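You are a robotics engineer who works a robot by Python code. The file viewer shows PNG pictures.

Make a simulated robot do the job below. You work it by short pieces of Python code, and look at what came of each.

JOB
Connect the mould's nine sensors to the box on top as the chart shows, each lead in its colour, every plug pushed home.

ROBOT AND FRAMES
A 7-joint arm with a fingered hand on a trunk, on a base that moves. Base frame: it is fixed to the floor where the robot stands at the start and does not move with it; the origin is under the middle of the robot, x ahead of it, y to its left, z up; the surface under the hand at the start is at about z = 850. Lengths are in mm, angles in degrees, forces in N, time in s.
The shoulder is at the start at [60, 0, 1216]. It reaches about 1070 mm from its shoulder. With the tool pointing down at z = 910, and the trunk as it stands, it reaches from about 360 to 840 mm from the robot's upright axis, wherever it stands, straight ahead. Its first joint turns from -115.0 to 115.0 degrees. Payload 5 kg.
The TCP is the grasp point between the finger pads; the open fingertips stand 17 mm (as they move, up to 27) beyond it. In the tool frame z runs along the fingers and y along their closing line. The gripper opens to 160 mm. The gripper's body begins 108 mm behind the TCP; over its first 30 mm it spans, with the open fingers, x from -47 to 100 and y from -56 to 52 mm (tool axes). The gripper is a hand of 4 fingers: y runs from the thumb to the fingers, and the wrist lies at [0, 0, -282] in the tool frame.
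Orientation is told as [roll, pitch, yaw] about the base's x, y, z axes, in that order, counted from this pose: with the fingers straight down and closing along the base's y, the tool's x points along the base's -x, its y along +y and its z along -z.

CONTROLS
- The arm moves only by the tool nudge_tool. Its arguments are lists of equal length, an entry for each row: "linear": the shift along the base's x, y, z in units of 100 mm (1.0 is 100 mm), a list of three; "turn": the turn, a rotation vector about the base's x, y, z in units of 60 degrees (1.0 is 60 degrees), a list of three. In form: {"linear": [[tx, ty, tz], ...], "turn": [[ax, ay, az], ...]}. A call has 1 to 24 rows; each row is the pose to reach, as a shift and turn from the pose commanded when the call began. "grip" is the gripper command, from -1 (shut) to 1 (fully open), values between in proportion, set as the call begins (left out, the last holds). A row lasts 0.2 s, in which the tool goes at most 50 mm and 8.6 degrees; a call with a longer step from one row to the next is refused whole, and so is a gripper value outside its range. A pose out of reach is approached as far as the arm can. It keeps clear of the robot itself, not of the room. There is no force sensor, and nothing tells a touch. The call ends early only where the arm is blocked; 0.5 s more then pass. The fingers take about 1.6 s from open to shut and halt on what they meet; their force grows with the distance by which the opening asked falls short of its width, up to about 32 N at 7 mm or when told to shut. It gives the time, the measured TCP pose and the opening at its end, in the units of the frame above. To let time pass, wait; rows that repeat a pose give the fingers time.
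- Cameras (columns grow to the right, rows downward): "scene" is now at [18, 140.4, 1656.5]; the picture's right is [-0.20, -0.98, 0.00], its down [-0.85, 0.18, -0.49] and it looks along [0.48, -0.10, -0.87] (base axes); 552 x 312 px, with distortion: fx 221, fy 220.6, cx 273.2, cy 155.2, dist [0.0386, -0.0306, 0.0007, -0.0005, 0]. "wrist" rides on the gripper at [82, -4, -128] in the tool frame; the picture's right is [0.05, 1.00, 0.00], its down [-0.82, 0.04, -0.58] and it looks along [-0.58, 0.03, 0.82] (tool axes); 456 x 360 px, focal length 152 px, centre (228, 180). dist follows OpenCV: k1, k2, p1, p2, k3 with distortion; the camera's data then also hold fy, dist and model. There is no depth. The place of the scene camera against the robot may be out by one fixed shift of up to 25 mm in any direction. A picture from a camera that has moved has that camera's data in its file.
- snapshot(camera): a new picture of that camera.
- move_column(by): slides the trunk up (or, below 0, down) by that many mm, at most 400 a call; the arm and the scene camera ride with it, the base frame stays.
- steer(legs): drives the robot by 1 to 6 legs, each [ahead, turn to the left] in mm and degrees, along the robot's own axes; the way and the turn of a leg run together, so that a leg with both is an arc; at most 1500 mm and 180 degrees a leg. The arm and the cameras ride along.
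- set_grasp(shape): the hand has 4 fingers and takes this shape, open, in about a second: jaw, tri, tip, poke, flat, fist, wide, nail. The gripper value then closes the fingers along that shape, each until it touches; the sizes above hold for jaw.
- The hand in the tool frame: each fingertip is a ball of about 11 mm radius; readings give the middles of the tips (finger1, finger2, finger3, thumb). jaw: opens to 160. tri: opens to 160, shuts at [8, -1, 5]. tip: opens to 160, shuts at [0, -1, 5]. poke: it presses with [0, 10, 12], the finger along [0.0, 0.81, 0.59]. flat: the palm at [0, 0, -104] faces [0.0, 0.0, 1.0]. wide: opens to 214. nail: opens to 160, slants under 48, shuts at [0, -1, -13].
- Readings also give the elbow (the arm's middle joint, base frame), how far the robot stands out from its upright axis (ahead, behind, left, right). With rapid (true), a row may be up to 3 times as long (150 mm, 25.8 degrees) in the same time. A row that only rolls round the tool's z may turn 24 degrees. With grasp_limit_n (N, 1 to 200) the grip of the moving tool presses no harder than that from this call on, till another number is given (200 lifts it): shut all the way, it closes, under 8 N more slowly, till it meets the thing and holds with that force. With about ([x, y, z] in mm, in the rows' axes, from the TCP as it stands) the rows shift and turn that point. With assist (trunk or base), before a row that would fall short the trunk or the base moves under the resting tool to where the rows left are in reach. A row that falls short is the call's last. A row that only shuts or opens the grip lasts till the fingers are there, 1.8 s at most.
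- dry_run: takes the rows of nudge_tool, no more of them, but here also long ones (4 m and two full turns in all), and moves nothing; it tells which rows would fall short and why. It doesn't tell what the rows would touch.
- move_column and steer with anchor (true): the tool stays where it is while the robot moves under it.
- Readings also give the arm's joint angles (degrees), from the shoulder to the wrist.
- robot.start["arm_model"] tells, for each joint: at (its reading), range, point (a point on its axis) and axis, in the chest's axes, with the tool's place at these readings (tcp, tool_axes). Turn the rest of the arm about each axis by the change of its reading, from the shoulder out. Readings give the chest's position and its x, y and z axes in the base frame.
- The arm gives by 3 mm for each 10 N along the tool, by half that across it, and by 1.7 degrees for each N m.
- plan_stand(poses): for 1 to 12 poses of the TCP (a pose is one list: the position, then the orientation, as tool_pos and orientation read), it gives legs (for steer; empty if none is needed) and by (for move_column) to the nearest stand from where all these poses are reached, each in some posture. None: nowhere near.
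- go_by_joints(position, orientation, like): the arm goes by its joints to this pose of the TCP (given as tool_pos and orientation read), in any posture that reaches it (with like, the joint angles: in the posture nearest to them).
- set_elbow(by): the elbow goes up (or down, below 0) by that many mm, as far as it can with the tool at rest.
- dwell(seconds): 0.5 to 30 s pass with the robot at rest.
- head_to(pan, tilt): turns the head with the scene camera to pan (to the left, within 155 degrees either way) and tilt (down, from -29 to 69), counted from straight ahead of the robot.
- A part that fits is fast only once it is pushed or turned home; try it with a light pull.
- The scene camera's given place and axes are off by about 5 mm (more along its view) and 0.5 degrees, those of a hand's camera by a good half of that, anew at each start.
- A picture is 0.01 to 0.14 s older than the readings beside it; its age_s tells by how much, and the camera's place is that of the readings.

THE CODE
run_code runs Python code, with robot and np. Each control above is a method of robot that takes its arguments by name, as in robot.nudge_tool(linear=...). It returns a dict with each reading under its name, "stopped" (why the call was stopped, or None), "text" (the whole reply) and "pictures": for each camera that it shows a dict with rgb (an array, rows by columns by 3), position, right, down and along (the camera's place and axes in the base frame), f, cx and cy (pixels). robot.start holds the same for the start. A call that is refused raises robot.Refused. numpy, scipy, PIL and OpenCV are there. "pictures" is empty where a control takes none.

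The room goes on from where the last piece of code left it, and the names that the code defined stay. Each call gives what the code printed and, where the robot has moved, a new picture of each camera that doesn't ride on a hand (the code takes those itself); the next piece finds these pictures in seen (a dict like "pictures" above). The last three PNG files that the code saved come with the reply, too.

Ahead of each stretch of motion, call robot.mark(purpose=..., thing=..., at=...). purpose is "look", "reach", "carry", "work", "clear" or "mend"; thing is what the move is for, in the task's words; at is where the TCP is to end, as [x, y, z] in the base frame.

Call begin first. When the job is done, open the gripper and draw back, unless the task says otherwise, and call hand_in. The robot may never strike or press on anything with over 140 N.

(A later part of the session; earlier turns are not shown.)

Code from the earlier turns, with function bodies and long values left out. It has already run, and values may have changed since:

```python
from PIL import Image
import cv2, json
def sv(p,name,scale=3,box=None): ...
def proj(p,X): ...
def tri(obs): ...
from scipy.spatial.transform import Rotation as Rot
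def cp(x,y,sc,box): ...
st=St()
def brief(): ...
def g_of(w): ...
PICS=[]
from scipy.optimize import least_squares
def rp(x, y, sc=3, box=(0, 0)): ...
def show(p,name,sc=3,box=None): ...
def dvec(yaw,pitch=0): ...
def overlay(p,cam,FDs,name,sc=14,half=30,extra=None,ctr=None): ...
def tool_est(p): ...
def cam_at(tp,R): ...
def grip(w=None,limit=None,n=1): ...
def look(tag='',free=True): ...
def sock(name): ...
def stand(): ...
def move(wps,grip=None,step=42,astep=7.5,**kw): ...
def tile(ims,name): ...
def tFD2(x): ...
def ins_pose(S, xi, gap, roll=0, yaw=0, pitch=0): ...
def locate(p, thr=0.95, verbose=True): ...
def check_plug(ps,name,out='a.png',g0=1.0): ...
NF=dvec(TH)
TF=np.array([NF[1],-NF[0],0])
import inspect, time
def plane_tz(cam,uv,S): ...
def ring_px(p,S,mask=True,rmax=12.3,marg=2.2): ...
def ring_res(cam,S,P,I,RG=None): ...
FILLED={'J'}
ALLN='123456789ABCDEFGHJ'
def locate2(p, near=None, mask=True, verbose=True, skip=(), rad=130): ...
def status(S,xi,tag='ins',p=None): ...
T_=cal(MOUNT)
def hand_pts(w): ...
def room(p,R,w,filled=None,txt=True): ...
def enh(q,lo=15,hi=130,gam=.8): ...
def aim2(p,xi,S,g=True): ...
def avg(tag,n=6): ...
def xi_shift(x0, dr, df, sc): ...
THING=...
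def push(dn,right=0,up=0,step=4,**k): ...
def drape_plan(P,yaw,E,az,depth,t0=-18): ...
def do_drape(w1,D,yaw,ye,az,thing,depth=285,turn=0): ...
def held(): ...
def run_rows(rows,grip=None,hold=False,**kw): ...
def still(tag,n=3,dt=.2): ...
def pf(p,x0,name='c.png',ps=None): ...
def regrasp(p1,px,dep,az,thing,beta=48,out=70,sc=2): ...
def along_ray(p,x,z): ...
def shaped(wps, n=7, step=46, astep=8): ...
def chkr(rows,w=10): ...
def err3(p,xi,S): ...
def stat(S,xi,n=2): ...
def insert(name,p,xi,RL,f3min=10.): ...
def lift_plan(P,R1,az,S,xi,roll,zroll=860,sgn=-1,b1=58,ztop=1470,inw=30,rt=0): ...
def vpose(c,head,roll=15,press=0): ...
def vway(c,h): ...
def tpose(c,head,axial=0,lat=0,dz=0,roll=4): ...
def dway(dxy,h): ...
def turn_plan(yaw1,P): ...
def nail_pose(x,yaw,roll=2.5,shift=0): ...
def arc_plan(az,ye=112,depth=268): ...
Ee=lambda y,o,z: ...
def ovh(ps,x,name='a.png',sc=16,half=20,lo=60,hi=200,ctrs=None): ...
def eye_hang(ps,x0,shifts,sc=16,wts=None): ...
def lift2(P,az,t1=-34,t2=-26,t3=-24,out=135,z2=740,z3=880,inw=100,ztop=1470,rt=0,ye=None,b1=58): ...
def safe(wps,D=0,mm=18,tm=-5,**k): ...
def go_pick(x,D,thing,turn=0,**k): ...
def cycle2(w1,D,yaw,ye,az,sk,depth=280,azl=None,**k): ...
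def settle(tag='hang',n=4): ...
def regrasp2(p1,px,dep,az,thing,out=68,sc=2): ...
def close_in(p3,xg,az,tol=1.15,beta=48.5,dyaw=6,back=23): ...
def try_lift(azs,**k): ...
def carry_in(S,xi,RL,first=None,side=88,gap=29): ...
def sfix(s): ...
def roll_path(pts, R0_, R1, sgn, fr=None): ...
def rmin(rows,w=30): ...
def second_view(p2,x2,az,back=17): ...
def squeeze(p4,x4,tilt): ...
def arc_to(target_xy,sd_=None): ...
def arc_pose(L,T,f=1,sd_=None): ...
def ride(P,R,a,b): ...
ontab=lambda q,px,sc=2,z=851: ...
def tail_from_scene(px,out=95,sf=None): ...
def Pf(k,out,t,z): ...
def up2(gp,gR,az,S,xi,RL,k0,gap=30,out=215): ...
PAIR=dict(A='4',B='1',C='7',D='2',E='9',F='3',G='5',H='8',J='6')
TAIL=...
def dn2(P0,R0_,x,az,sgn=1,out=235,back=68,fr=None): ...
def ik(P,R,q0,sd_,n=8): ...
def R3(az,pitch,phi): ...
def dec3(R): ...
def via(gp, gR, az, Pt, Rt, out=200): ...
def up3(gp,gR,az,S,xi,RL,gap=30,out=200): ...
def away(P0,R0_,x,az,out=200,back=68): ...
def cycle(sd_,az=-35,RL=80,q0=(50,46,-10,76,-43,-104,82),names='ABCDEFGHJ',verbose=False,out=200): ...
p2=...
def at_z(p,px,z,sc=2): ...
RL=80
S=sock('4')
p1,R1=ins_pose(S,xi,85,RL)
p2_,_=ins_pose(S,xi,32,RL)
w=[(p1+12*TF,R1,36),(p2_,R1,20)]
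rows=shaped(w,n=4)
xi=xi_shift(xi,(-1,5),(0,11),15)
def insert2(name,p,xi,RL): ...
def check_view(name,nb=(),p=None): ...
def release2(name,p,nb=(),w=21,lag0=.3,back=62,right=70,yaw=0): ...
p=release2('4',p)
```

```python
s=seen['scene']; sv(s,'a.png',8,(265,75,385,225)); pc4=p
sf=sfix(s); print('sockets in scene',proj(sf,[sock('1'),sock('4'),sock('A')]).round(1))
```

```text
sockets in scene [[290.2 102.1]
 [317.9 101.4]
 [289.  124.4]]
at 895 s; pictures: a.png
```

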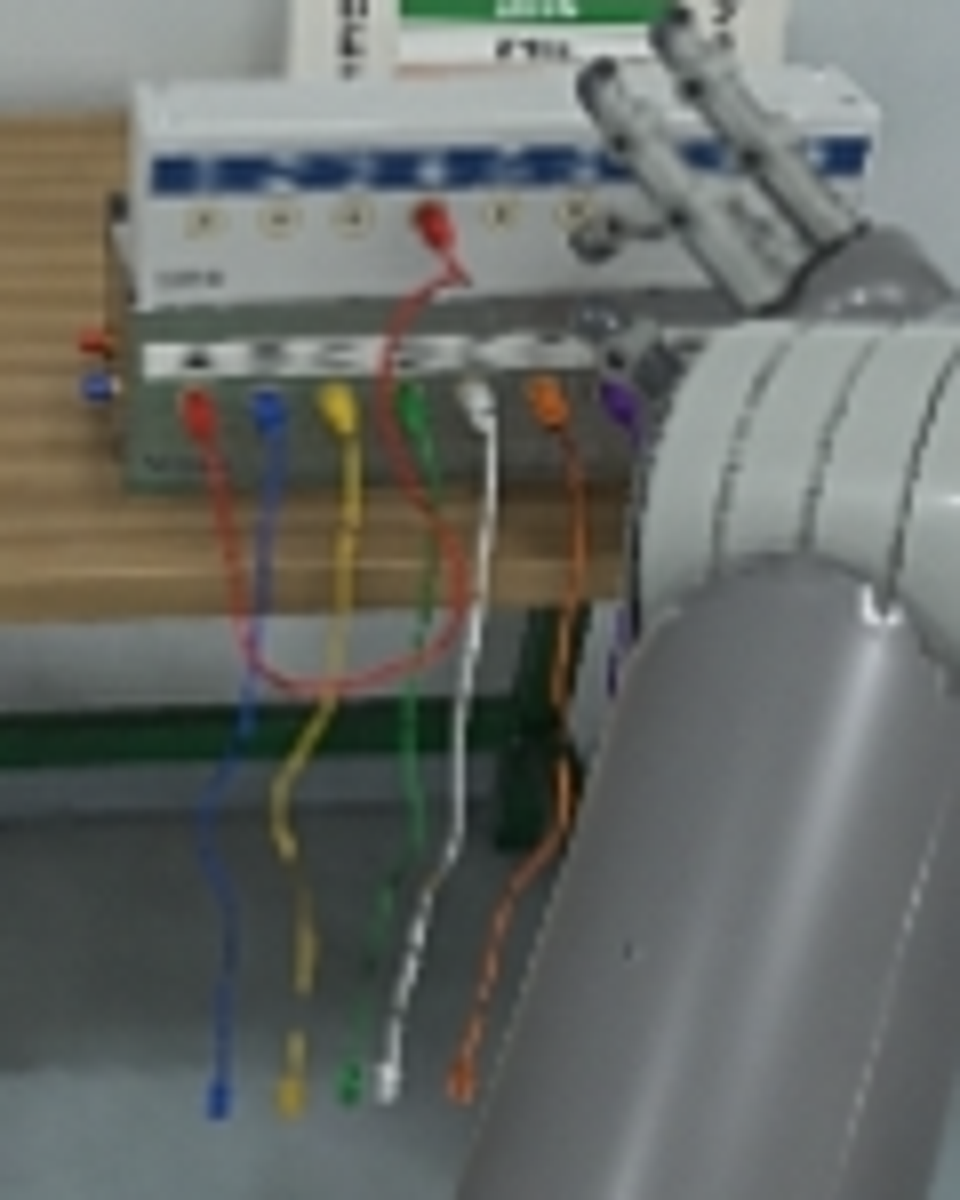

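```python
from scipy.interpolate import CubicSpline
from scipy.spatial import cKDTree
def sfix2(s):
    # scene camera moved so that the socket grid falls where it is seen at this stand
    r=dict(s); r['position']=np.array(s['position'])+SSH; return r
obs=[('1',(205,220)),('2',(278,220)),('3',(352,218)),('5',(500,214))]
f_=lambda d:np.concatenate([proj({**s,'position':np.array(s['position'])+d},sock(k))[0]-cp(*px,8,(265,75)) for k,px in obs]+[(d-[-4,11,-3])/20])
r_=least_squares(f_,[-4,11,-3.]); SSH=r_.x; print(SSH,r_.fun.round(2))
def dens(tr,step=.5):
    tr=np.array(tr,float); L=np.r_[0,np.cumsum(np.linalg.norm(np.diff(tr,axis=0),axis=1))]; return CubicSpline(L,tr)(np.arange(0,L[-1],step))
def fit_cord(k1,k2,views,L=523,n=18,init=None):
    # views: (cam, trace in raw pixels, whole?) ; the cord runs from socket k1 to k2
    A,B=sock(k1)-39*NF,sock(k2)-39*NF; u=np.linspace(0,1,n)
    X0=A+(B-A)*u[:,None]+np.sin(np.pi*u)[:,None]*(-130*NF+[0,0,-120]) if init is None else init
    T=[(c,dens(t),w) for c,t,w in views]; uu=np.linspace(0,1,260)
    def cur(x): X=np.r_[[A],x.reshape(-1,3),[B]]; return X,CubicSpline(u,X,bc_type=((1,-NF*L),(1,NF*L)))(uu)
    def f(x,wi):
        X,C=cur(x); r=[(np.linalg.norm(np.diff(X,axis=0),axis=1)-L/(n-1))*.25,np.diff(X,2,axis=0).ravel()*.06]
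        for c,t,whole in T:
            uv=proj(c,C); uv[(C-c['position'])@c['along']<15]=1e4; sc_=1 if whole else .3
            uvd=np.concatenate([uv[:-1]+(uv[1:]-uv[:-1])*a for a in (0,.25,.5,.75)])
            r.append(wi*sc_*cKDTree(uvd).query(t[::max(1,len(t)//40)])[0])
            if whole: r.append(wi*cKDTree(t).query(uv[::6])[0])
        return np.concatenate(r)
    x=X0[1:-1].ravel()
    for wi in (.15,.5,1): x=least_squares(f,x,args=(wi,),loss='soft_l1',diff_step=1e-3,max_nfev=40).x
    print('rms',np.std(f(x,1)).round(2)); return cur(x)
def otz(X,k='A'): X=np.atleast_2d(X); return np.c_[(sock(k)-X)@NF,(X-sock(k))@TF,X[:,2]].round(0)
tw=[rp(*a,2) for a in [(438,476),(433,492),(410,512),(388,535),(388,565),(410,600),(460,640),(520,665),(600,688),(700,707),(790,720)]]
ts=[cp(*a,8,(265,75)) for a in [(443,250),(455,265),(465,282),(440,280),(410,300),(388,350),(382,420),(400,475),(440,520),(463,575),(455,630),(410,668),(330,690),(275,680),(248,650),(232,560),(212,470),(205,445)]]
X,C=fit_cord('4','A',[(sfix2(s),ts,True),(pc4['cam'],tw,False)]); print(otz(X).T); CORD={'red':C}
```

```text
[-3.57 10.87 -2.56] [-0.06  0.14  0.07 -0.08  0.05 -0.05 -0.06 -0.01  0.02 -0.01  0.02]
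rms 0.33
[[  39.   74.   96.  105.  111.  117.  130.  142.  149.  152.  147.  138.  125.  107.   88.   71.   54.   39.]
 [ 120.  123.  102.   83.   79.   85.  103.  121.  127.  117.   95.   70.   43.   22.   16.   14.    7.   -0.]
 [1024. 1023. 1035. 1012.  981.  950.  927.  904.  874.  845.  824.  808.  802.  815.  838.  863.  889.  914.]]
at 895 s; pictures: none, as the robot has not moved
```

```python
def croom(rows,w=10,skip=()):
    H,nm_=hand_pts(w); best=(999,'','')
    for P,R in [r_[:2] for r_ in rows]:
        X=P+H[:,:3]@R.T
        for k,C in CORD.items():
            if k in skip: continue
            d=np.linalg.norm(X[:,None]-C[::3],axis=2).min(1)-H[:,3]-2.3
            if d.min()<best[0]: best=(round(float(d.min()),1),k,nm_[d.argmin()])
    return best
sf=sfix2(s)
T_s={'B':(220,1100),'C':(291,1096),'D':(349,1086),'E':(384,1083),'F':(462,1082),'G':(509,1077),'J':(570,1106)}
T_w={'B':(436,518),'C':(376,560),'D':(339,596),'E':(316,621),'F':(268,660),'G':(238,683),'J':(205,675)}
for k in T_s:
    X,res=tri([(sf,*cp(*T_s[k],8,(265,75))),(p2['cam'],*rp(*T_w[k],2))]); print(k,X.round(),otz(X),res); TAIL[k]=list(X)
print(otz([200,-226,386]))
for RL_ in (10,20,30,40,50,80):
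    P,R=ins_pose(sock('1'),xi,0,RL_); q,e=ik(P,R,st.r['joint angles'],stand()); print(RL_,croom([(P-g*NF,R) for g in (0,20,40,60,90)]),room(P,R,10),q.round(),round(e))
```

```text
B [ 204. -257.  379.] [[ 82.  32. 379.]] [array([0., 0.]), array([ 0. , -0.1])]
C [ 205. -308.  386.] [[ 88.  83. 386.]] [array([-0. ,  0.1]), array([ 0. , -0.5])]
D [ 215. -350.  387.] [[ 83. 125. 387.]] [array([-0.1,  0.3]), array([ 0.1, -1.8])]
E [ 220. -375.  388.] [[ 81. 151. 388.]] [array([-0. ,  0.1]), array([ 0. , -0.6])]
F [ 227. -432.  386.] [[ 81. 209. 386.]] [array([ 0., -0.]), array([-0. ,  0.1])]
G [ 231. -466.  389.] [[ 81. 243. 389.]] [array([0. , 0.1]), array([ 0.1, -0.8])]
J [ 218. -509.  377.] [[ 99. 284. 377.]] [array([0. , 0.1]), array([ 0.1, -0.4])]
[[ 83.   1. 386.]]
10 (14.9, 'red', 'thumbP') face 9.8 thumb; table 157.5 f1; plug 45.6 thumbP; cord 45.0 thumbP; [  1.  41. -70.  86. -77. -62.  49.] 0
20 (7.3, 'red', 'thumbP') face 9.8 thumb; table 157.4 thumb; plug 38.2 thumbP; cord 38.0 thumbP; [  7.  39. -64.  85. -72. -67.  52.] 0
30 (2.3, 'red', 'thumbP') face 9.8 thumb; table 153.4 thumbK; plug 34.5 thumbP; cord 33.3 thumbP; [ 13.  38. -57.  85. -67. -71.  56.] 0
40 (-0.6, 'red', 'thumbP') face 9.8 thumb; table 144.8 thumbP; plug 35.3 thumbP; cord 32.8 thumbP; [ 19.  37. -51.  85. -61. -76.  59.] 0
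50 (-2.4, 'red', 'thumbP') face 9.8 thumb; table 133.7 thumbP; plug 40.2 thumbP; cord 36.0 thumbP; [ 25.  38. -45.  85. -55. -80.  63.] 0
80 (-29.2, 'red', 'body') face 9.8 thumb; table 106.4 thumbP; plug 43.3 thumbP; cord 19.7 body; [ 40.  41. -27.  87. -38. -92.  74.] 0
at 895 s; pictures: none, as the robot has not moved
```

```python
def descend(k,az,out=212,x=None,w=30,back=70,go=True):
    x0=np.array([*(TAIL[k] if x is None else x),0,0.]); wps,gp,gR=away(st.cp,st.cR,x0,az,out,back=back)
    rows=shaped(wps,n=3,step=49,astep=8.4); ok=chkr(rows,w); c=croom(rows,w); print(c)
    if not(ok and go and c[0]>0): return None
    robot.mark(purpose='reach',thing=THING[k],at=list(gp))
    run_rows(rows,grip=g_of(w),grasp_limit_n=200); brief()
    if st.bad: return None
    time.sleep(.3); p2=still('pre'); x2,r=pf(p2,x0); print(k,x2,round(r,1)); show(p2,'b.png',2); ovh([p2],x2,lo=10,hi=200,half=26,sc=14); return p2,x2
az=-38; r_=descend('B',az,go=False)
```

```text
27 rows maxerr 0  min|q6| 60  maxstep 10  q4max 138 q1 33..61 q5 -39..87 q7 61..86 end [ 38.  87.  20.  76.  87. -60.  62.] {'face': (np.float64(76.3), 'thumb'), 'table': (np.float64(106.2), 'thumbP'), 'plug': (np.float64(74.7), 'f2'), 'cord': (np.float64(61.1), 'thumb')}
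(39.6, 'red', 'f2')
at 895 s; pictures: none, as the robot has not moved
```

```python
def flow(wps,n=3,step=48,astep=8.2):
    P=[st.cp]+[np.array(w[0],float) for w in wps]; Rs=[st.cR]+[w[1] for w in wps]; c=[0]
    for i,w in enumerate(wps):
        a=np.degrees(Rot.from_matrix(Rs[i+1]@Rs[i].T).magnitude()); c.append(c[-1]+max(np.linalg.norm(P[i+1]-P[i])/(w[2] if len(w)>2 else step),a/astep,1e-6))
    N=int(np.ceil(c[-1])); rows=[]
    for s_ in np.linspace(0,c[-1],N+1)[1:]:
        i=min(np.searchsorted(c,s_-1e-9)-1,len(wps)-1); f=(s_-c[i])/(c[i+1]-c[i])
        rows.append((P[i]+(P[i+1]-P[i])*f,Rot.from_rotvec(Rot.from_matrix(Rs[i+1]@Rs[i].T).as_rotvec()*f).as_matrix()@Rs[i]))
    ext=[(st.cp,st.cR)]*(n-1)+rows+[rows[-1]]*(n-1)
    return [(np.mean([a for a,b in ext[i:i+n]],0),Rot.from_matrix(np.array([b for a,b in ext[i:i+n]])).mean().as_matrix()) for i in range(len(ext)-n+1)]
def descend(k,az,out=212,x=None,w=30,back=70,go=True,first=(),cmin=0):
    x0=np.array([*(TAIL[k] if x is None else x),0,0.]); wps,gp,gR=away(st.cp,st.cR,x0,az,out,back=back)
    rows=flow(list(first)+wps); ok=chkr(rows,w); c=croom(rows,w); print(c)
    if not(ok and go and c[0]>cmin): return None
    robot.mark(purpose='reach',thing=THING[k],at=list(gp))
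    run_rows(rows,grip=g_of(w),grasp_limit_n=200); brief()
    if st.bad: return None
    time.sleep(.3); p2=still('pre'); x2,r=pf(p2,x0); print(k,x2,round(r,1)); show(p2,'b.png',2); ovh([p2],x2,lo=10,hi=200,half=26,sc=14); return p2,x2
pA2=p2; p2,x2=descend('B',az)
```

```text
24 rows maxerr 0  min|q6| 60  maxstep 12  q4max 138 q1 33..60 q5 -39..87 q7 61..86 end [ 38.  87.  20.  76.  87. -60.  62.] {'face': (np.float64(80.5), 'thumb'), 'table': (np.float64(106.7), 'thumbP'), 'plug': (np.float64(77.3), 'f2'), 'cord': (np.float64(61.6), 'thumb')}
(40.3, 'red', 'f2')
t 900.6 pos [144.6, -212.0, 392.1] ori [8.1, 41.2, 147.3] w 28.8 cmd-meas [ 0.5  -0.3  -2.26] q [37.0, 85.7, 18.7, 76.0, 88.5, -58.4, 61.5] stop None
motion 0.02
B [ 206.37 -258.73  370.53    3.1     0.13] 3.6
at 901 s; pictures: scene, c.png, b.png, a.png
```

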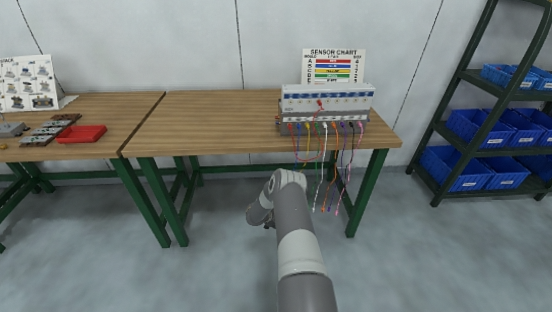

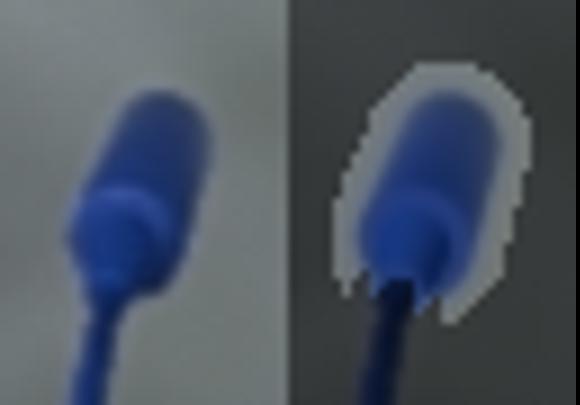

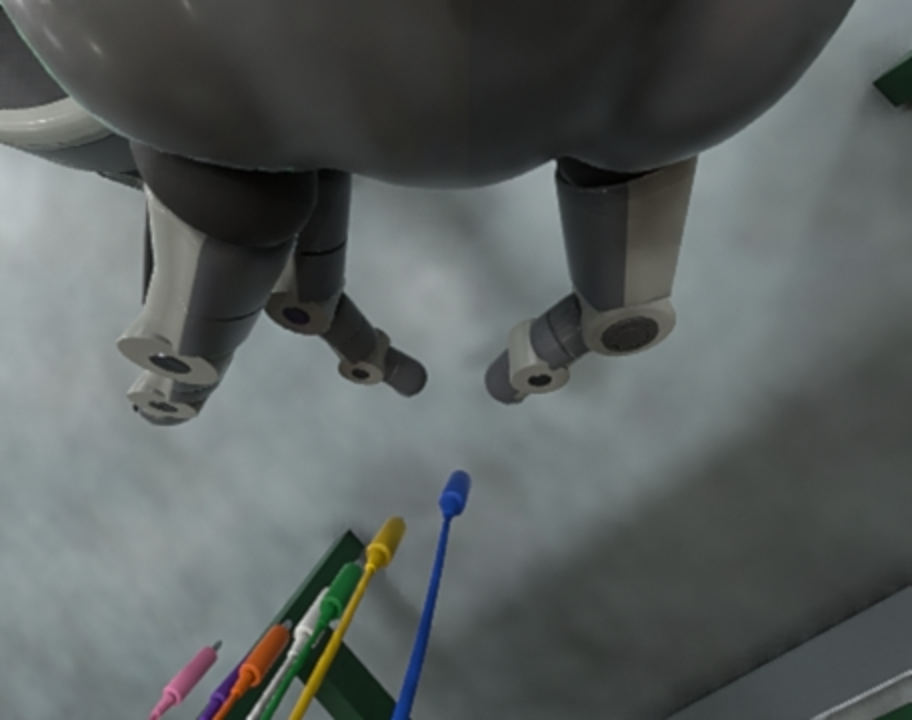

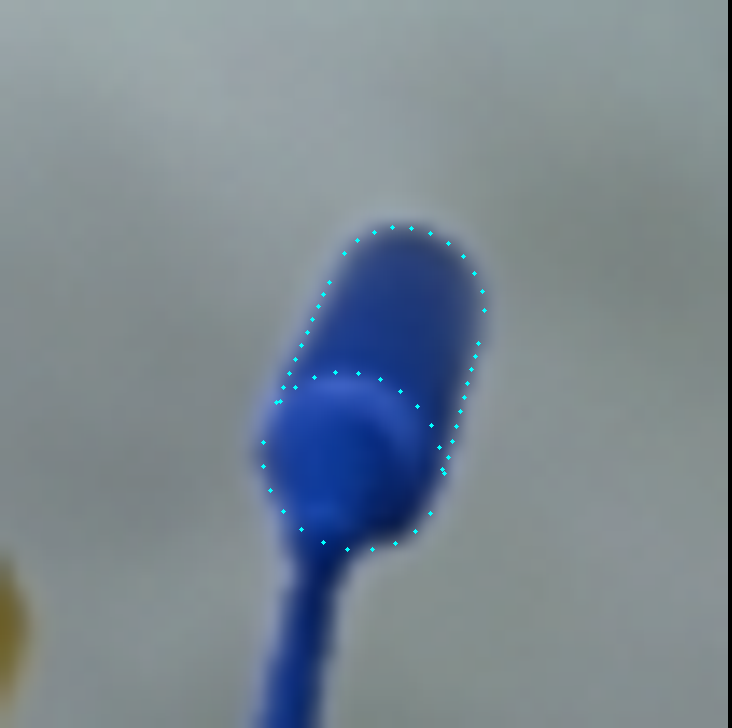

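```python
x2=along_ray(p2,x2,377); x2[3:]*=.6
p3,x3,x23=second_view(p2,x2,az); brief(); print(pf(p3,x23,ps=[pA2,p2,p3]))
```

```text
face 48.7 thumbP; table 191.6 body; plug 324.4 body; cord 269.5 body;
view3 [ 204.55 -257.14  370.98    1.37    2.14] 4.1
2+3   [ 204.08 -256.21  375.86    3.62   -0.37] 4.2
t 901.8 pos [184.2, -245.6, 389.3] ori [6.8, 42.6, 146.5] w 28.8 cmd-meas [ 2.44  1.39 -0.89] q [39.8, 88.7, 18.4, 68.9, 86.3, -55.2, 56.8] stop None
(array([ 203.91, -256.06,  376.94,    3.81,   -0.45]), np.float64(4.6940959245131895))
at 902 s; pictures: scene, a.png, c.png
```

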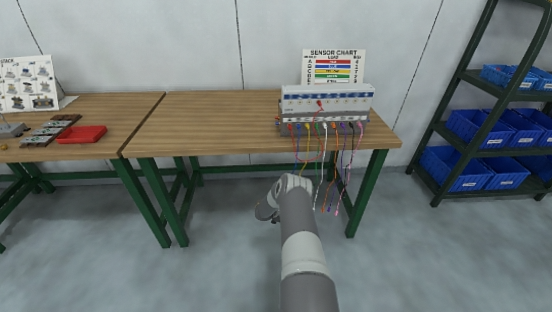

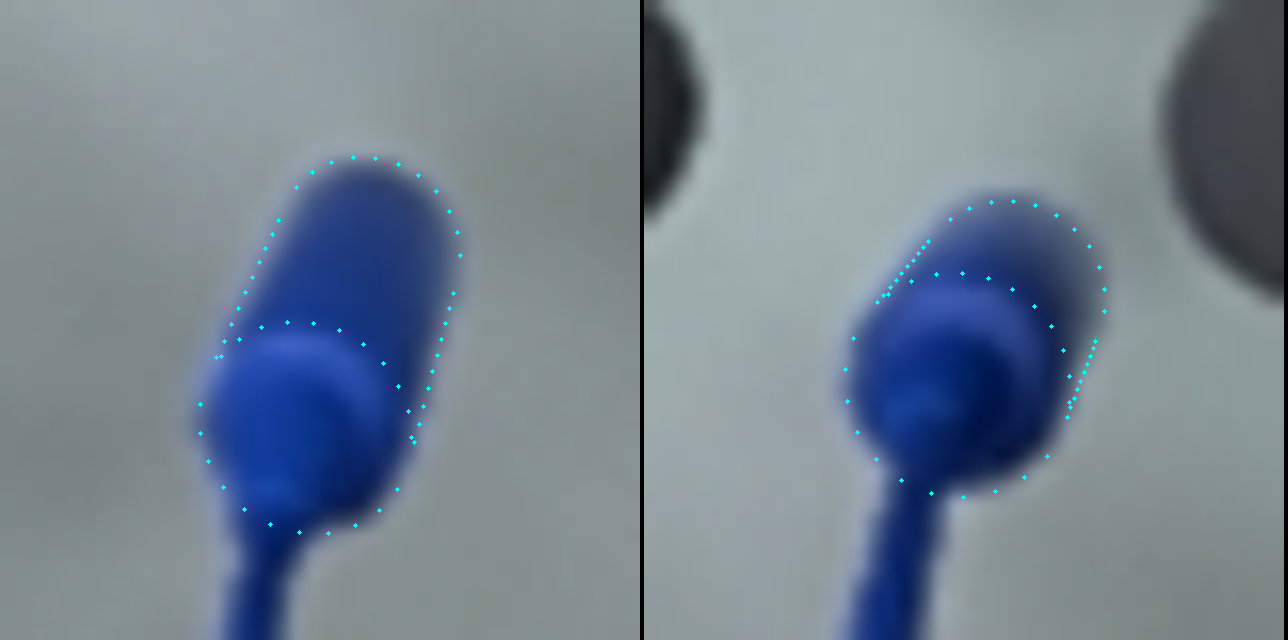

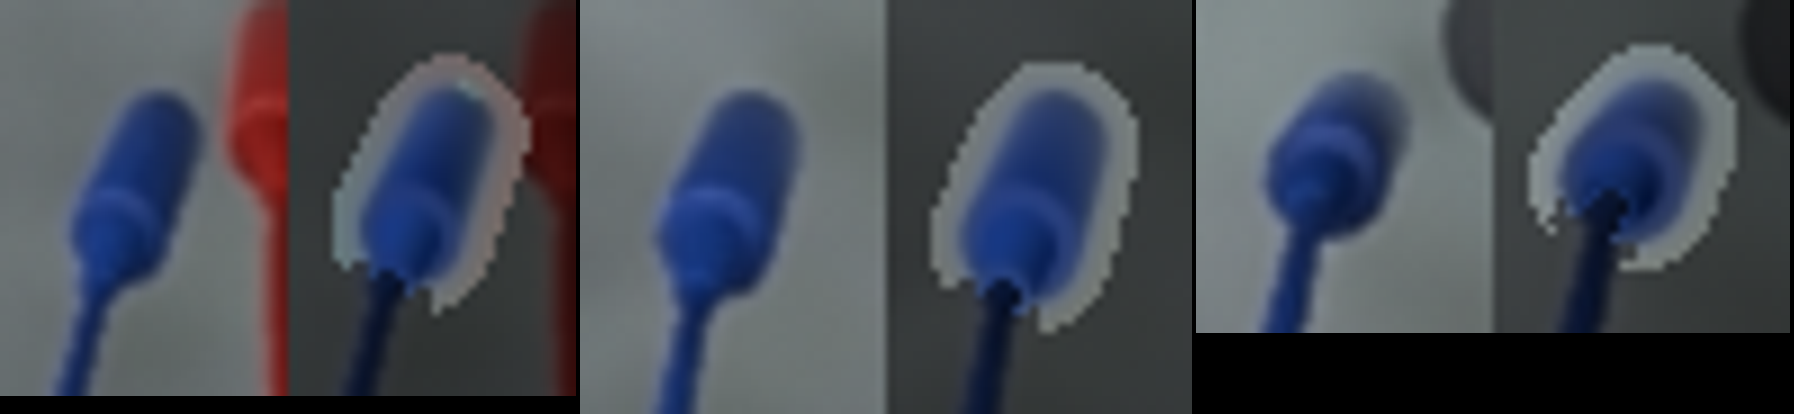

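```python
xg=along_ray(p3,np.r_[x3[:3],2.6,.8],378.5); print(xg)
p5,x4,xi=close_in(p3,xg,az,back=21.5)
```

```text
[ 203.24 -255.28  378.5     2.6     0.8 ]
[ 204.03 -255.23  378.5    -0.95    2.83] {'back': 20.6, 'pinch_left': -0.3, 'pinch_up': 0.8, 'beta': 44.4, 'dyaw': 5.6}
t 904.2 pos [200.8, -252.5, 390.6] ori [5.3, 43.1, 145.5] w 9.6 cmd-meas [ 0.12 -0.06 -0.91] q [40.4, 89.4, 18.2, 66.4, 85.6, -53.5, 55.4] stop None
[[30.6, 112.8, -4.1], [0.4, 15.8, 5.8], [-29.8, 114.0, -5.7], [-0.5, -15.2, 3.4]] apart 31.0
[-0.04  0.23  6.3  46.44  5.94]
at 904 s; pictures: scene, c.png, a.png
```

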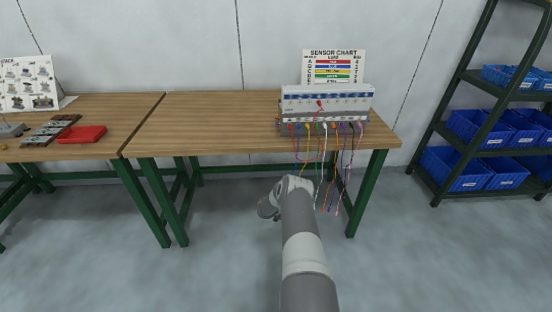

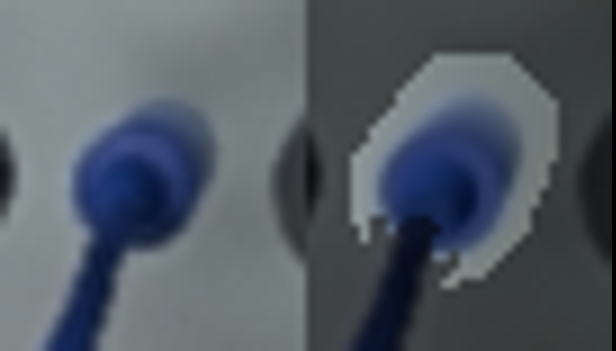

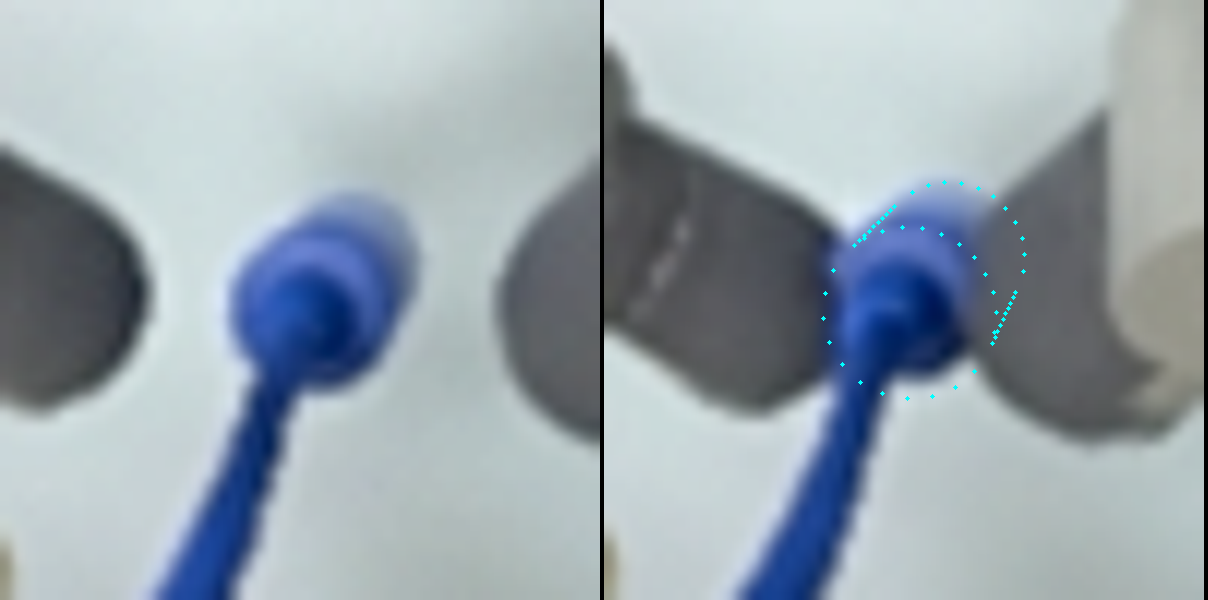

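```python
xi=xi_shift(xi,(-10,-14),(-10,-4),12); print(xi)
def rise(k,xi,az,out=212,drift=(15,75,115,130),ztop=990,go=True,cmin=0,yaw=-38):
    gp,gR=st.cp.copy(),st.cR.copy(); Rh=ins_pose(sock(k),xi,90,80,yaw=yaw)[1]; a,b=dec3(gR),dec3(Rh)
    O=lambda sa,sp,sr:R3(a[0]+(b[0]-a[0])*sa,a[1]+(b[1]-a[1])*sp,a[2]+(b[2]-a[2])*sr); zl=gp[2]+165
    w=[(gp-48*dvec(az)+[0,0,45],gR),(Pf(k,out-30,drift[0],zl),O(.05,.35,.15)),(Pf(k,out,drift[1],(zl+880)/2),O(.35,.75,.55)),(Pf(k,out,drift[2],880),O(.75,1,.9)),(Pf(k,out-8,drift[3],ztop),Rh)]
    rows=flow(w,n=4,step=42); ok=chkr(rows); c=croom(rows); print(c)
    if not(ok and go and c[0]>cmin and len(rows)<=24): return None
    robot.mark(purpose='carry',thing=THING[k],at=list(ins_pose(sock(PAIR[k]),xi,.6,RL)[0]))
    run_rows(rows,hold=True); brief(); p=avg('up',2); show(p,'a.png',2); return p
RL=25; S=sock('1'); p=rise('B',xi,az,drift=(10,55,80,80))
```

```text
[-0.77  1.16  5.75 48.09  5.69]
23 rows maxerr 0  min|q6| 54  maxstep 12  q4max 139 q1 33..40 q5 -16..85 q7 39..74 end [ 33.  18. -36. 134. -16. -82.  40.] {'face': (np.float64(57.3), 'thumbP'), 'table': (np.float64(103.4), 'f1'), 'plug': (np.float64(158.0), 'f1'), 'cord': (np.float64(109.3), 'f1')}
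(33.7, 'red', 'f1')
t 909.5 pos [94.5, -360.4, 990.0] ori [87.2, -11.0, -78.5] w 9.5 cmd-meas [-0.52  1.55  0.  ] q [33.9, 17.9, -35.2, 133.9, -16.7, -81.2, 39.8] stop None
at 910 s; pictures: scene, a.png
```

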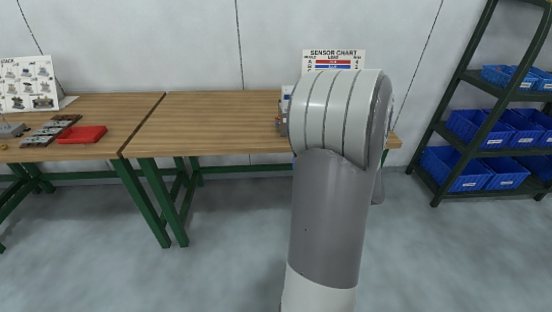

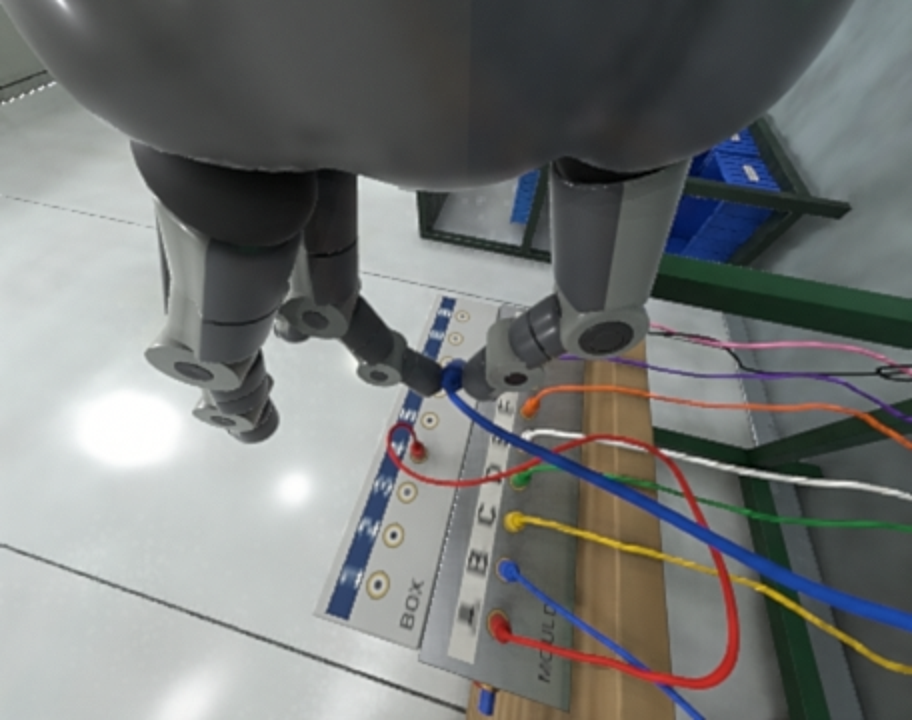

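```python
def present(S,xi,RL,mid=(),gap=32,cmin=0,side=0,g1=85):
    p1,R1=ins_pose(S,xi,g1,RL); p2_,_=ins_pose(S,xi,gap,RL)
    rows=flow(list(mid)+[(p1+side*TF,R1,36),(p2_,R1,20)],n=4); ok=chkr(rows); c=croom(rows); print(c)
    if not(ok and c[0]>cmin): return None
    run_rows(rows,hold=True); brief(); p=status(S,xi,p=avg('ins',3)); Image.fromarray(aim2(p,xi,S)).save('a.png'); show(p,'b.png',2); return p
p=present(S,xi,RL,mid=[(Pf('1',175,25,1025),ins_pose(S,xi,90,42,yaw=-12)[1])])
```

```text
14 rows maxerr 0  min|q6| 54  maxstep 11  q4max 134 q1 19..33 q5 -87..-19 q7 34..49 end [ 22.  26. -39.  90. -86. -58.  49.] {'face': (np.float64(42.3), 'thumb'), 'table': (np.float64(155.9), 'thumb'), 'plug': (np.float64(55.8), 'thumbP'), 'cord': (np.float64(43.6), 'thumbP')}
(3.7, 'red', 'thumbP')
t 913.0 pos [227.1, -222.8, 1026.7] ori [36.5, -44.6, -14.2] w 9.6 cmd-meas [-0.82 -2.15 -0.03] q [22.3, 26.4, -38.6, 89.8, -86.8, -57.8, 49.1] stop None
rings 7(-0.0,-0.0|1.0) corr [-0.59 -1.14  0.8 ] sd [1.03 1.11 0.71]
{'gap': 30.8, 'tip_right': -1.04, 'tip_up': 0.58, 'yaw': -0.2, 'pitch': 0.1} lag n,t,z [-1.2  1.1 -0.5] w 9.6 [0.4, 15.8, 5.8] [-0.5, -15.2, 3.4] dR [ 0.08 -0.05 -0.16]
at 913 s; pictures: scene, a.png, b.png
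```

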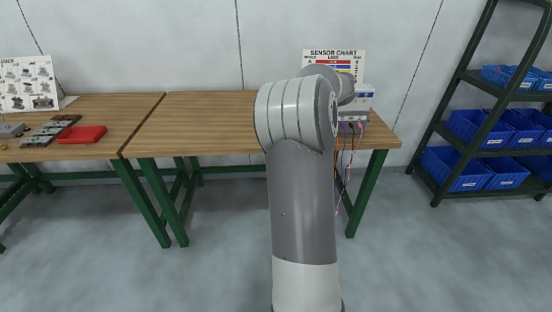

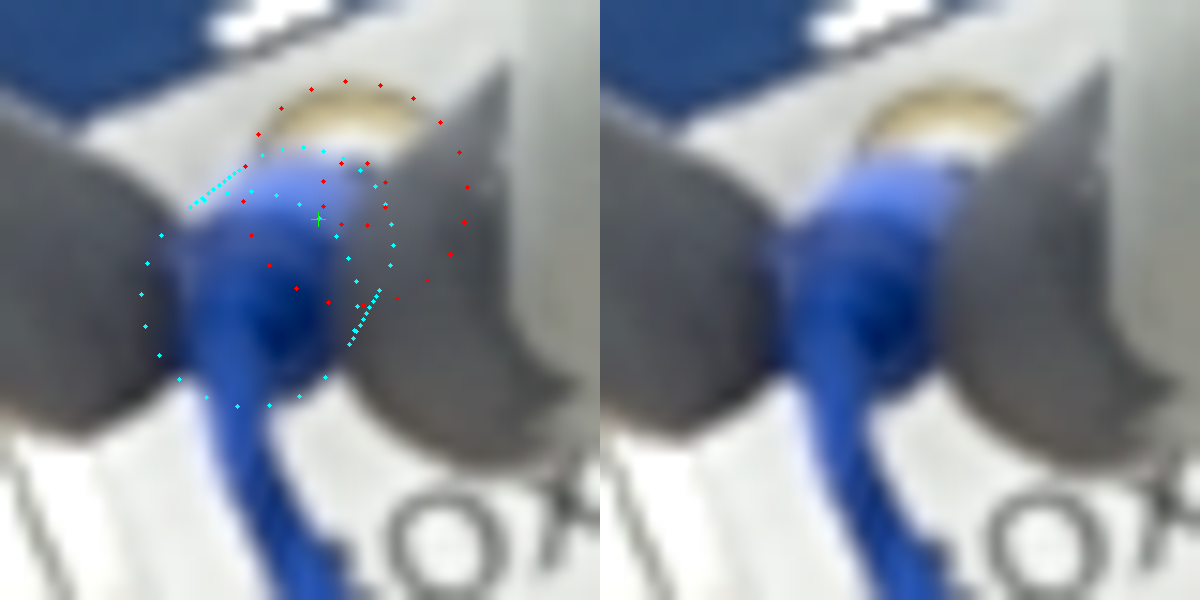

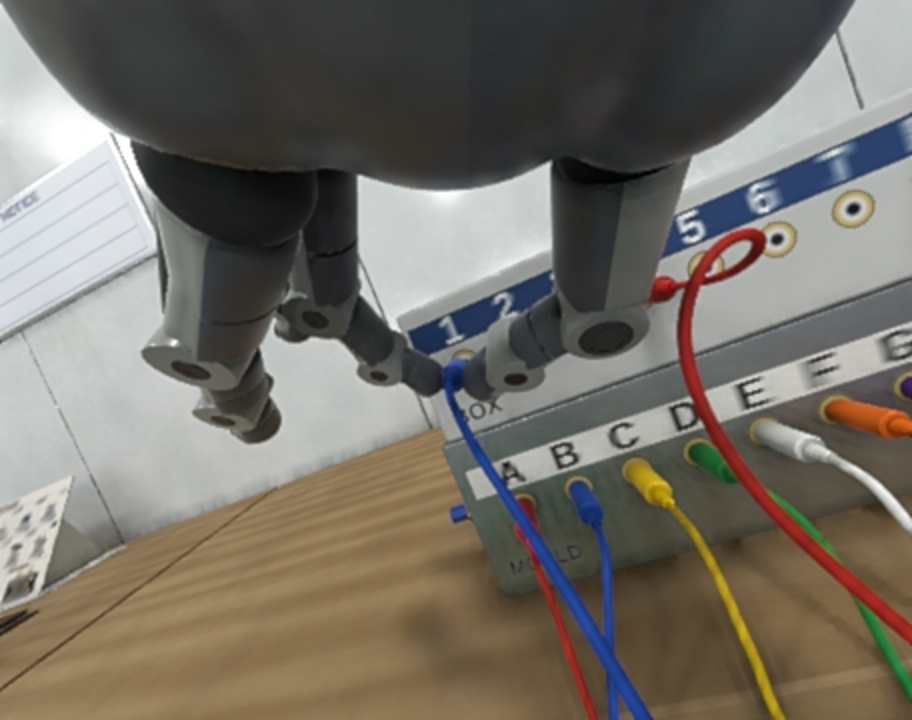

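```python
def rectify(p,c,hw,hh,res=.4,cam=None):
    cam=cam or p['cam']; ts=np.arange(-hw,hw+1e-6,res); zs=np.arange(hh,-hh-1e-6,-res); T,Z=np.meshgrid(ts,zs)
    X=c+T.reshape(-1,1)*TF+Z.reshape(-1,1)*np.array([0,0,1.]); uv=proj(cam,X); dep=(X-cam['position'])@cam['along']
    ok=(dep>20)&(uv[:,0]>1)&(uv[:,0]<454)&(uv[:,1]>1)&(uv[:,1]<358)
    im=cv2.remap(p['rgb'],uv[:,0].reshape(T.shape).astype(np.float32),uv[:,1].reshape(T.shape).astype(np.float32),cv2.INTER_CUBIC)
    return im,ok.reshape(T.shape)
good=[q for q in PICS if 'socks' in q and len(q['socks'])>=4]; print(len(PICS),len(good))
c0=(sock('5')+sock('E'))/2
ims=[]
for q in good:
    im,ok=rectify(q,c0,210,115,.5); ims.append(np.where(ok[...,None],im.astype(np.float32),np.nan))
med=np.nanmedian(np.array(ims[::2]),0); sv(np.nan_to_num(med).astype(np.uint8),'a.png',1.6)
```

```text
342 46
Traceback (most recent call last):
  File "code341", line 11, in <module>
    im,ok=rectify(q,c0,210,115,.5); ims.append(np.where(ok[...,None],im.astype(np.float32),np.nan))
          ~~~~~~~^^^^^^^^^^^^^^^^^
  File "code341", line 2, in rectify
    cam=cam or p['cam']; ts=np.arange(-hw,hw+1e-6,res); zs=np.arange(hh,-hh-1e-6,-res); T,Z=np.meshgrid(ts,zs)
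               ~^^^^^^^
KeyError: 'cam'
at 913 s; pictures: none, as the robot has not moved
```

```python
good=[q for q in PICS if 'socks' in q and 'cam' in q and len(q['socks'])>=4]; print(len(good))
ims=[]
for q in good:
    im,ok=rectify(q,c0,210,115,.5); ims.append(np.where(ok[...,None],im.astype(np.float32),np.nan))
import warnings
with warnings.catch_warnings():
    warnings.simplefilter('ignore'); med=np.nanmedian(np.array(ims),0)
sv(np.nan_to_num(med).astype(np.uint8),'a.png',1.6); del ims
```

```text
45
at 913 s; pictures: a.png
```

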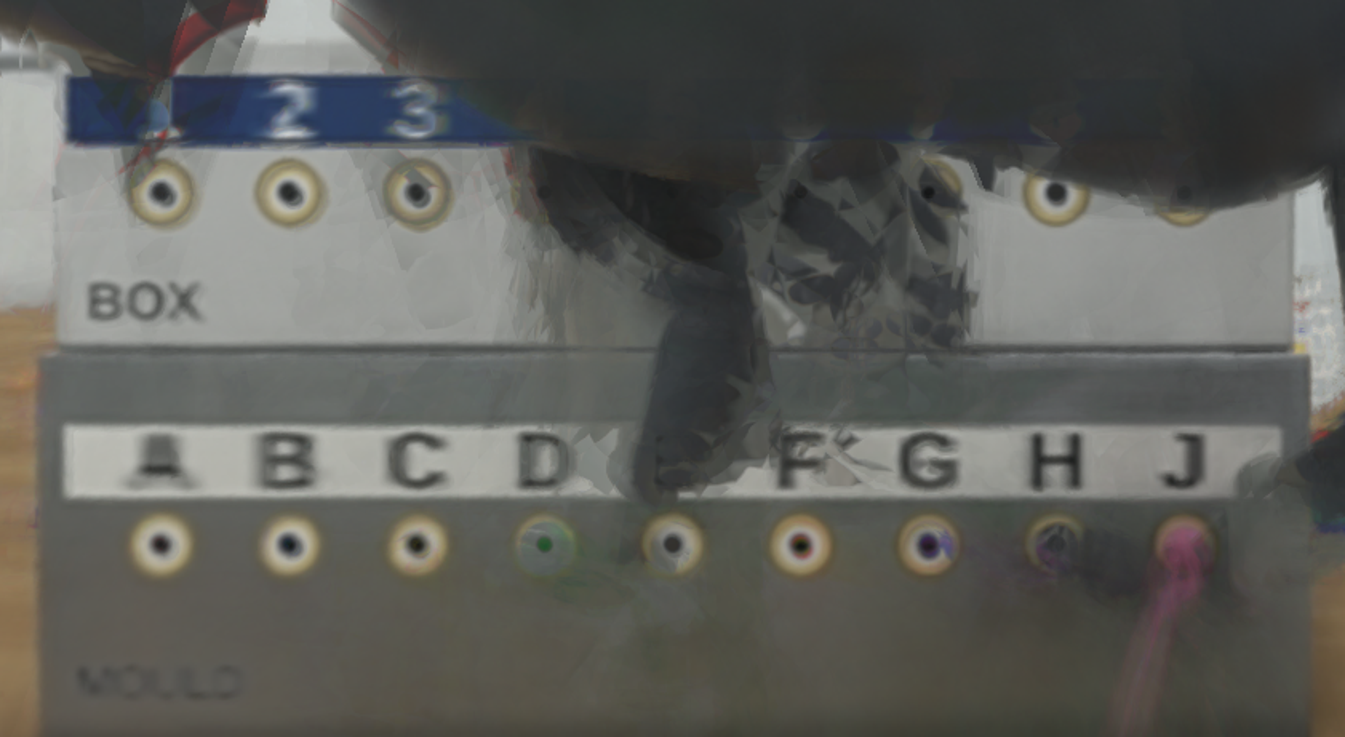

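```python
LAB=lambda k:sock(k)+[0,0,26]
def gray(im): return im.astype(np.float32)@np.array([.45,.45,.1],np.float32)
def nz(a): a=a-a.mean(); return a/max(a.std(),1e-6)
cand=[q for q in PICS if 'socks' in q and 'cam' in q and len(q['socks'])>=3]; TPL={}; tiles=[]
for k in ALLN:
    L=[]
    for q in cand:
        im,ok=rectify(q,LAB(k),15,13.6); dist=np.linalg.norm(LAB(k)-q['cam']['position'])
        if not ok.all() or dist>330: continue
        g=gray(im); side=np.r_[g[14:55,:5].ravel(),g[14:55,-5:].ravel()]; rim=np.r_[g[0],g[-1]]; mid=g[14:55,22:54]
        good_=(side.max()<rim.min()-15 and mid.max()>side.mean()+45) if k.isdigit() else (side.min()>rim.max()+15 and mid.min()<side.mean()-45)
        if good_ and side.std()<9: L.append(nz(g))
    if L:
        m=nz(np.median(L,0)); L2=[a for a in L if (a*m).mean()>.94] or L; TPL[k]=nz(np.mean(L2,0)).astype(np.float32)
    print(k,len(L),len(L2) if L else 0,end='; '); tiles.append(np.clip(128+50*TPL[k],0,255).astype(np.uint8) if L else np.zeros((69,76),np.uint8))
sv(np.vstack([np.hstack(tiles[:9]),np.hstack(tiles[9:])]),'a.png',2)
```

```text
1 2 2; 2 3 3; 3 2 2; 4 7 7; 5 12 12; 6 15 15; 7 13 13; 8 12 9; 9 6 4; A 14 11; B 14 12; C 25 20; D 20 16; E 17 11; F 17 10; G 19 14; H 14 7; J 18 13;
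at 913 s; pictures: a.png
```

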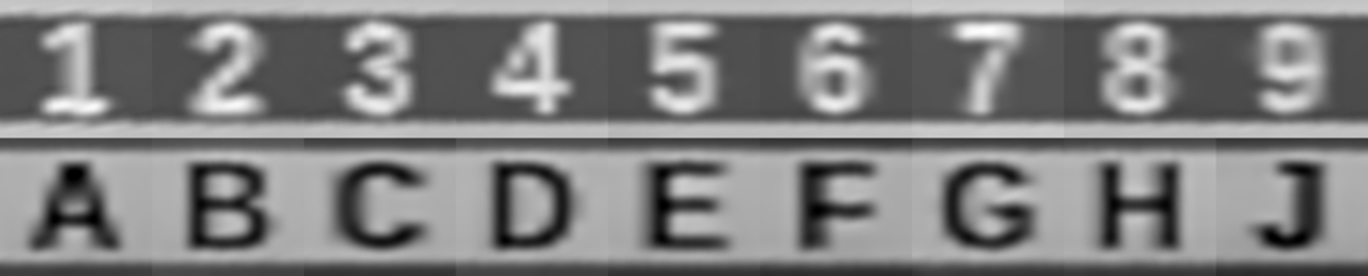

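```python
locate2_rings=locate2
def label_obs(p,thr=.86,m=4.):
    obs=[]
    for k in ALLN:
        im,ok=rectify(p,LAB(k),15+m,13.6+m); dist=np.linalg.norm(LAB(k)-p['cam']['position'])
        if not ok.all() or dist>330: continue
        R_=cv2.matchTemplate(gray(im),TPL[k],cv2.TM_CCOEFF_NORMED); i,j=np.unravel_index(R_.argmax(),R_.shape)
        if R_[i,j]<thr or not(0<i<R_.shape[0]-1 and 0<j<R_.shape[1]-1): continue
        sub=lambda a,b,c:.5*(a-c)/(a-2*b+c)
        dt=(j+sub(*R_[i,j-1:j+2]))*.4-m; dz=m-(i+sub(*R_[i-1:i+2,j]))*.4
        obs.append((k,proj(p['cam'],LAB(k)+dt*TF+[0,0,dz]),np.eye(2)/(.3*max(1,dist/200)*(1 if R_[i,j]>.93 else 1.7)),LAB(k),R_[i,j]))
    return obs
def locate2(p,near=None,mask=True,verbose=True,skip=(),rad=130):
    # hand pose from the socket rings and the printed labels
    if 'socks' not in p: locate(p,verbose=False)
    tp0,R0_=tool_est(p); x=np.r_[p['ep']-tp0,np.degrees(Rot.from_matrix(p['eR']@R0_.T).as_rotvec())]
    def pose(x): return tp0+x[:3],Rot.from_rotvec(np.radians(x[3:])).as_matrix()@R0_
    obs=[('L'+o[0],*o[1:]) for o in label_obs(p)]
    for i,k in enumerate(ALLN):
        if k in FILLED or k in skip: continue
        S_=sock(k); d=ring_px(p,S_,mask=mask)
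        if d is None or (near and np.linalg.norm(S_-sock(near))>rad and i not in p['socks']): continue
        P,I,fr=d; s=least_squares(lambda z:np.r_[ring_res(p['cam'],S_+z[0]*TF+[0,0,z[1]],P,I)[0].ravel(),z*3],[0,0],loss='soft_l1',f_scale=6)
        res,co=ring_res(p['cam'],S_+s.x[0]*TF+[0,0,s.x[1]],P,I); rms=res.std()
        yel=(co[2,0]-co[2,2])/max(co[2,0],.05)
        if rms>.33*I.std() or yel<.22 or np.linalg.norm(s.x)>3.5: continue
        C=np.linalg.inv(s.jac.T@s.jac)*rms**2*25+np.eye(2)*(.12 if fr>.8 else .25)**2
        obs.append((k,proj(p['cam'],S_+s.x[0]*TF+[0,0,s.x[1]]),np.linalg.cholesky(np.linalg.inv(C)).T,S_,fr))
    def f(x):
        cam=cam_at(*pose(x)); return np.concatenate([x[:3]/.8,x[3:]/.15]+[o[2]@plane_tz(cam,o[1],o[3])[0] for o in obs])
    s=least_squares(f,x,loss='soft_l1'); p['ep'],p['eR']=pose(s.x); p['cam']=cam_at(p['ep'],p['eR']); p['nobs']=len(obs)
    sd=np.sqrt(np.diag(np.linalg.inv(s.jac.T@s.jac)))
    if verbose: print('marks',' '.join('%s(%.1f,%.1f)'%(o[0],*plane_tz(p['cam'],o[1],o[3])[0]) for o in obs),'corr',s.x[:3].round(2),'sd',sd[:3].round(2))
q=dict(pc4); locate2(q,'4'); print((q['ep']-pc4['ep']).round(2))
p=status(S,xi,p=p); Image.fromarray(aim2(p,xi,S)).save('a.png')
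```

```text
marks L2(0.4,0.0) L3(-0.1,-0.1) L4(-0.1,-0.1) L6(0.2,0.0) L7(-0.0,0.0) L8(0.1,0.0) LA(0.1,0.1) LB(-0.9,0.1) LC(-0.1,0.1) LD(0.0,0.1) LE(-0.1,0.1) 2(-0.0,-0.0) 6(0.1,-0.1) 7(0.0,0.0) 8(-0.0,0.0) 9(-0.2,-0.1) corr [-0.47 -1.43 -0.09] sd [0.26 0.23 0.2 ]
[ 0.01 -0.02 -0.02]
marks L1(0.1,-0.1) L5(0.1,0.0) L6(0.0,-0.0) L7(0.2,0.0) LB(-0.1,-0.0) LC(-0.1,-0.1) LE(-0.0,0.0) LF(-0.3,0.0) 7(-0.0,0.0) corr [-0.49 -1.13  0.96] sd [0.49 0.28 0.28]
{'gap': 30.7, 'tip_right': -1.03, 'tip_up': 0.72, 'yaw': -0.2, 'pitch': 0.0} lag n,t,z [-1.3  1.1 -0.7] w 9.6 [0.4, 15.8, 5.8] [-0.5, -15.2, 3.4] dR [ 0.1  -0.02 -0.17]
at 913 s; pictures: a.png
```

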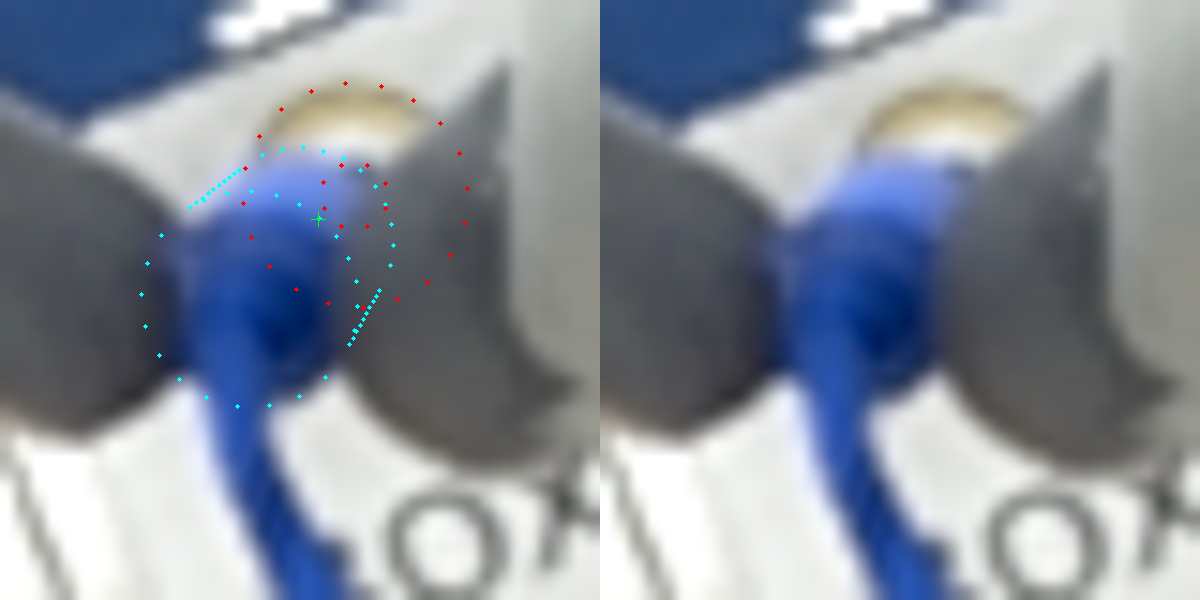

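```python
def xi_deeper(xi,dd):
    o=np.array(T_['position']); v=xi[:3]-o; F,d=tFD2(xi); P=xi[:3]+v/np.linalg.norm(v)*dd
    x=np.r_[P-dd*0*d,xi[3:]]; return x
xi=xi_deeper(xi_shift(xi,(7,-1),(7,4),15),3); print(xi)
p=insert2('1',p,xi,RL); brief()
```

```text
[-2.33  0.76  8.26 48.89  5.9 ]
Traceback (most recent call last):
  File "code179", line 5, in stat
    p=avg('ins',n); near=min(ALLN,key=lambda k:np.linalg.norm(sock(k)-S)); locate2(p,near,verbose=False); g,et,eb,lag=err3(p,xi,S); l=p['cp']-p['ep']
                                                                           ~~~~~~~^^^^^^^^^^^^^^^^^^^^^^
  File "code344", line 15, in locate2
    if 'socks' not in p: locate(p,verbose=False)
                         ~~~~~~^^^^^^^^^^^^^^^^^
  File "code56", line 28, in locate
    so=find_socks(p,p['cam'],thr=thr); G=grid([*GX,40]); ids=list(so); uv=np.array([so[i][0] for i in ids])
  File "code57", line 9, in find_socks
    m=gr<=rad; T=TPL[m]-TPL[m].mean(); T/=np.linalg.norm(T)
                 ~~~^^^
TypeError: unhashable type: 'numpy.ndarray'
at 914 s; pictures: scene
```

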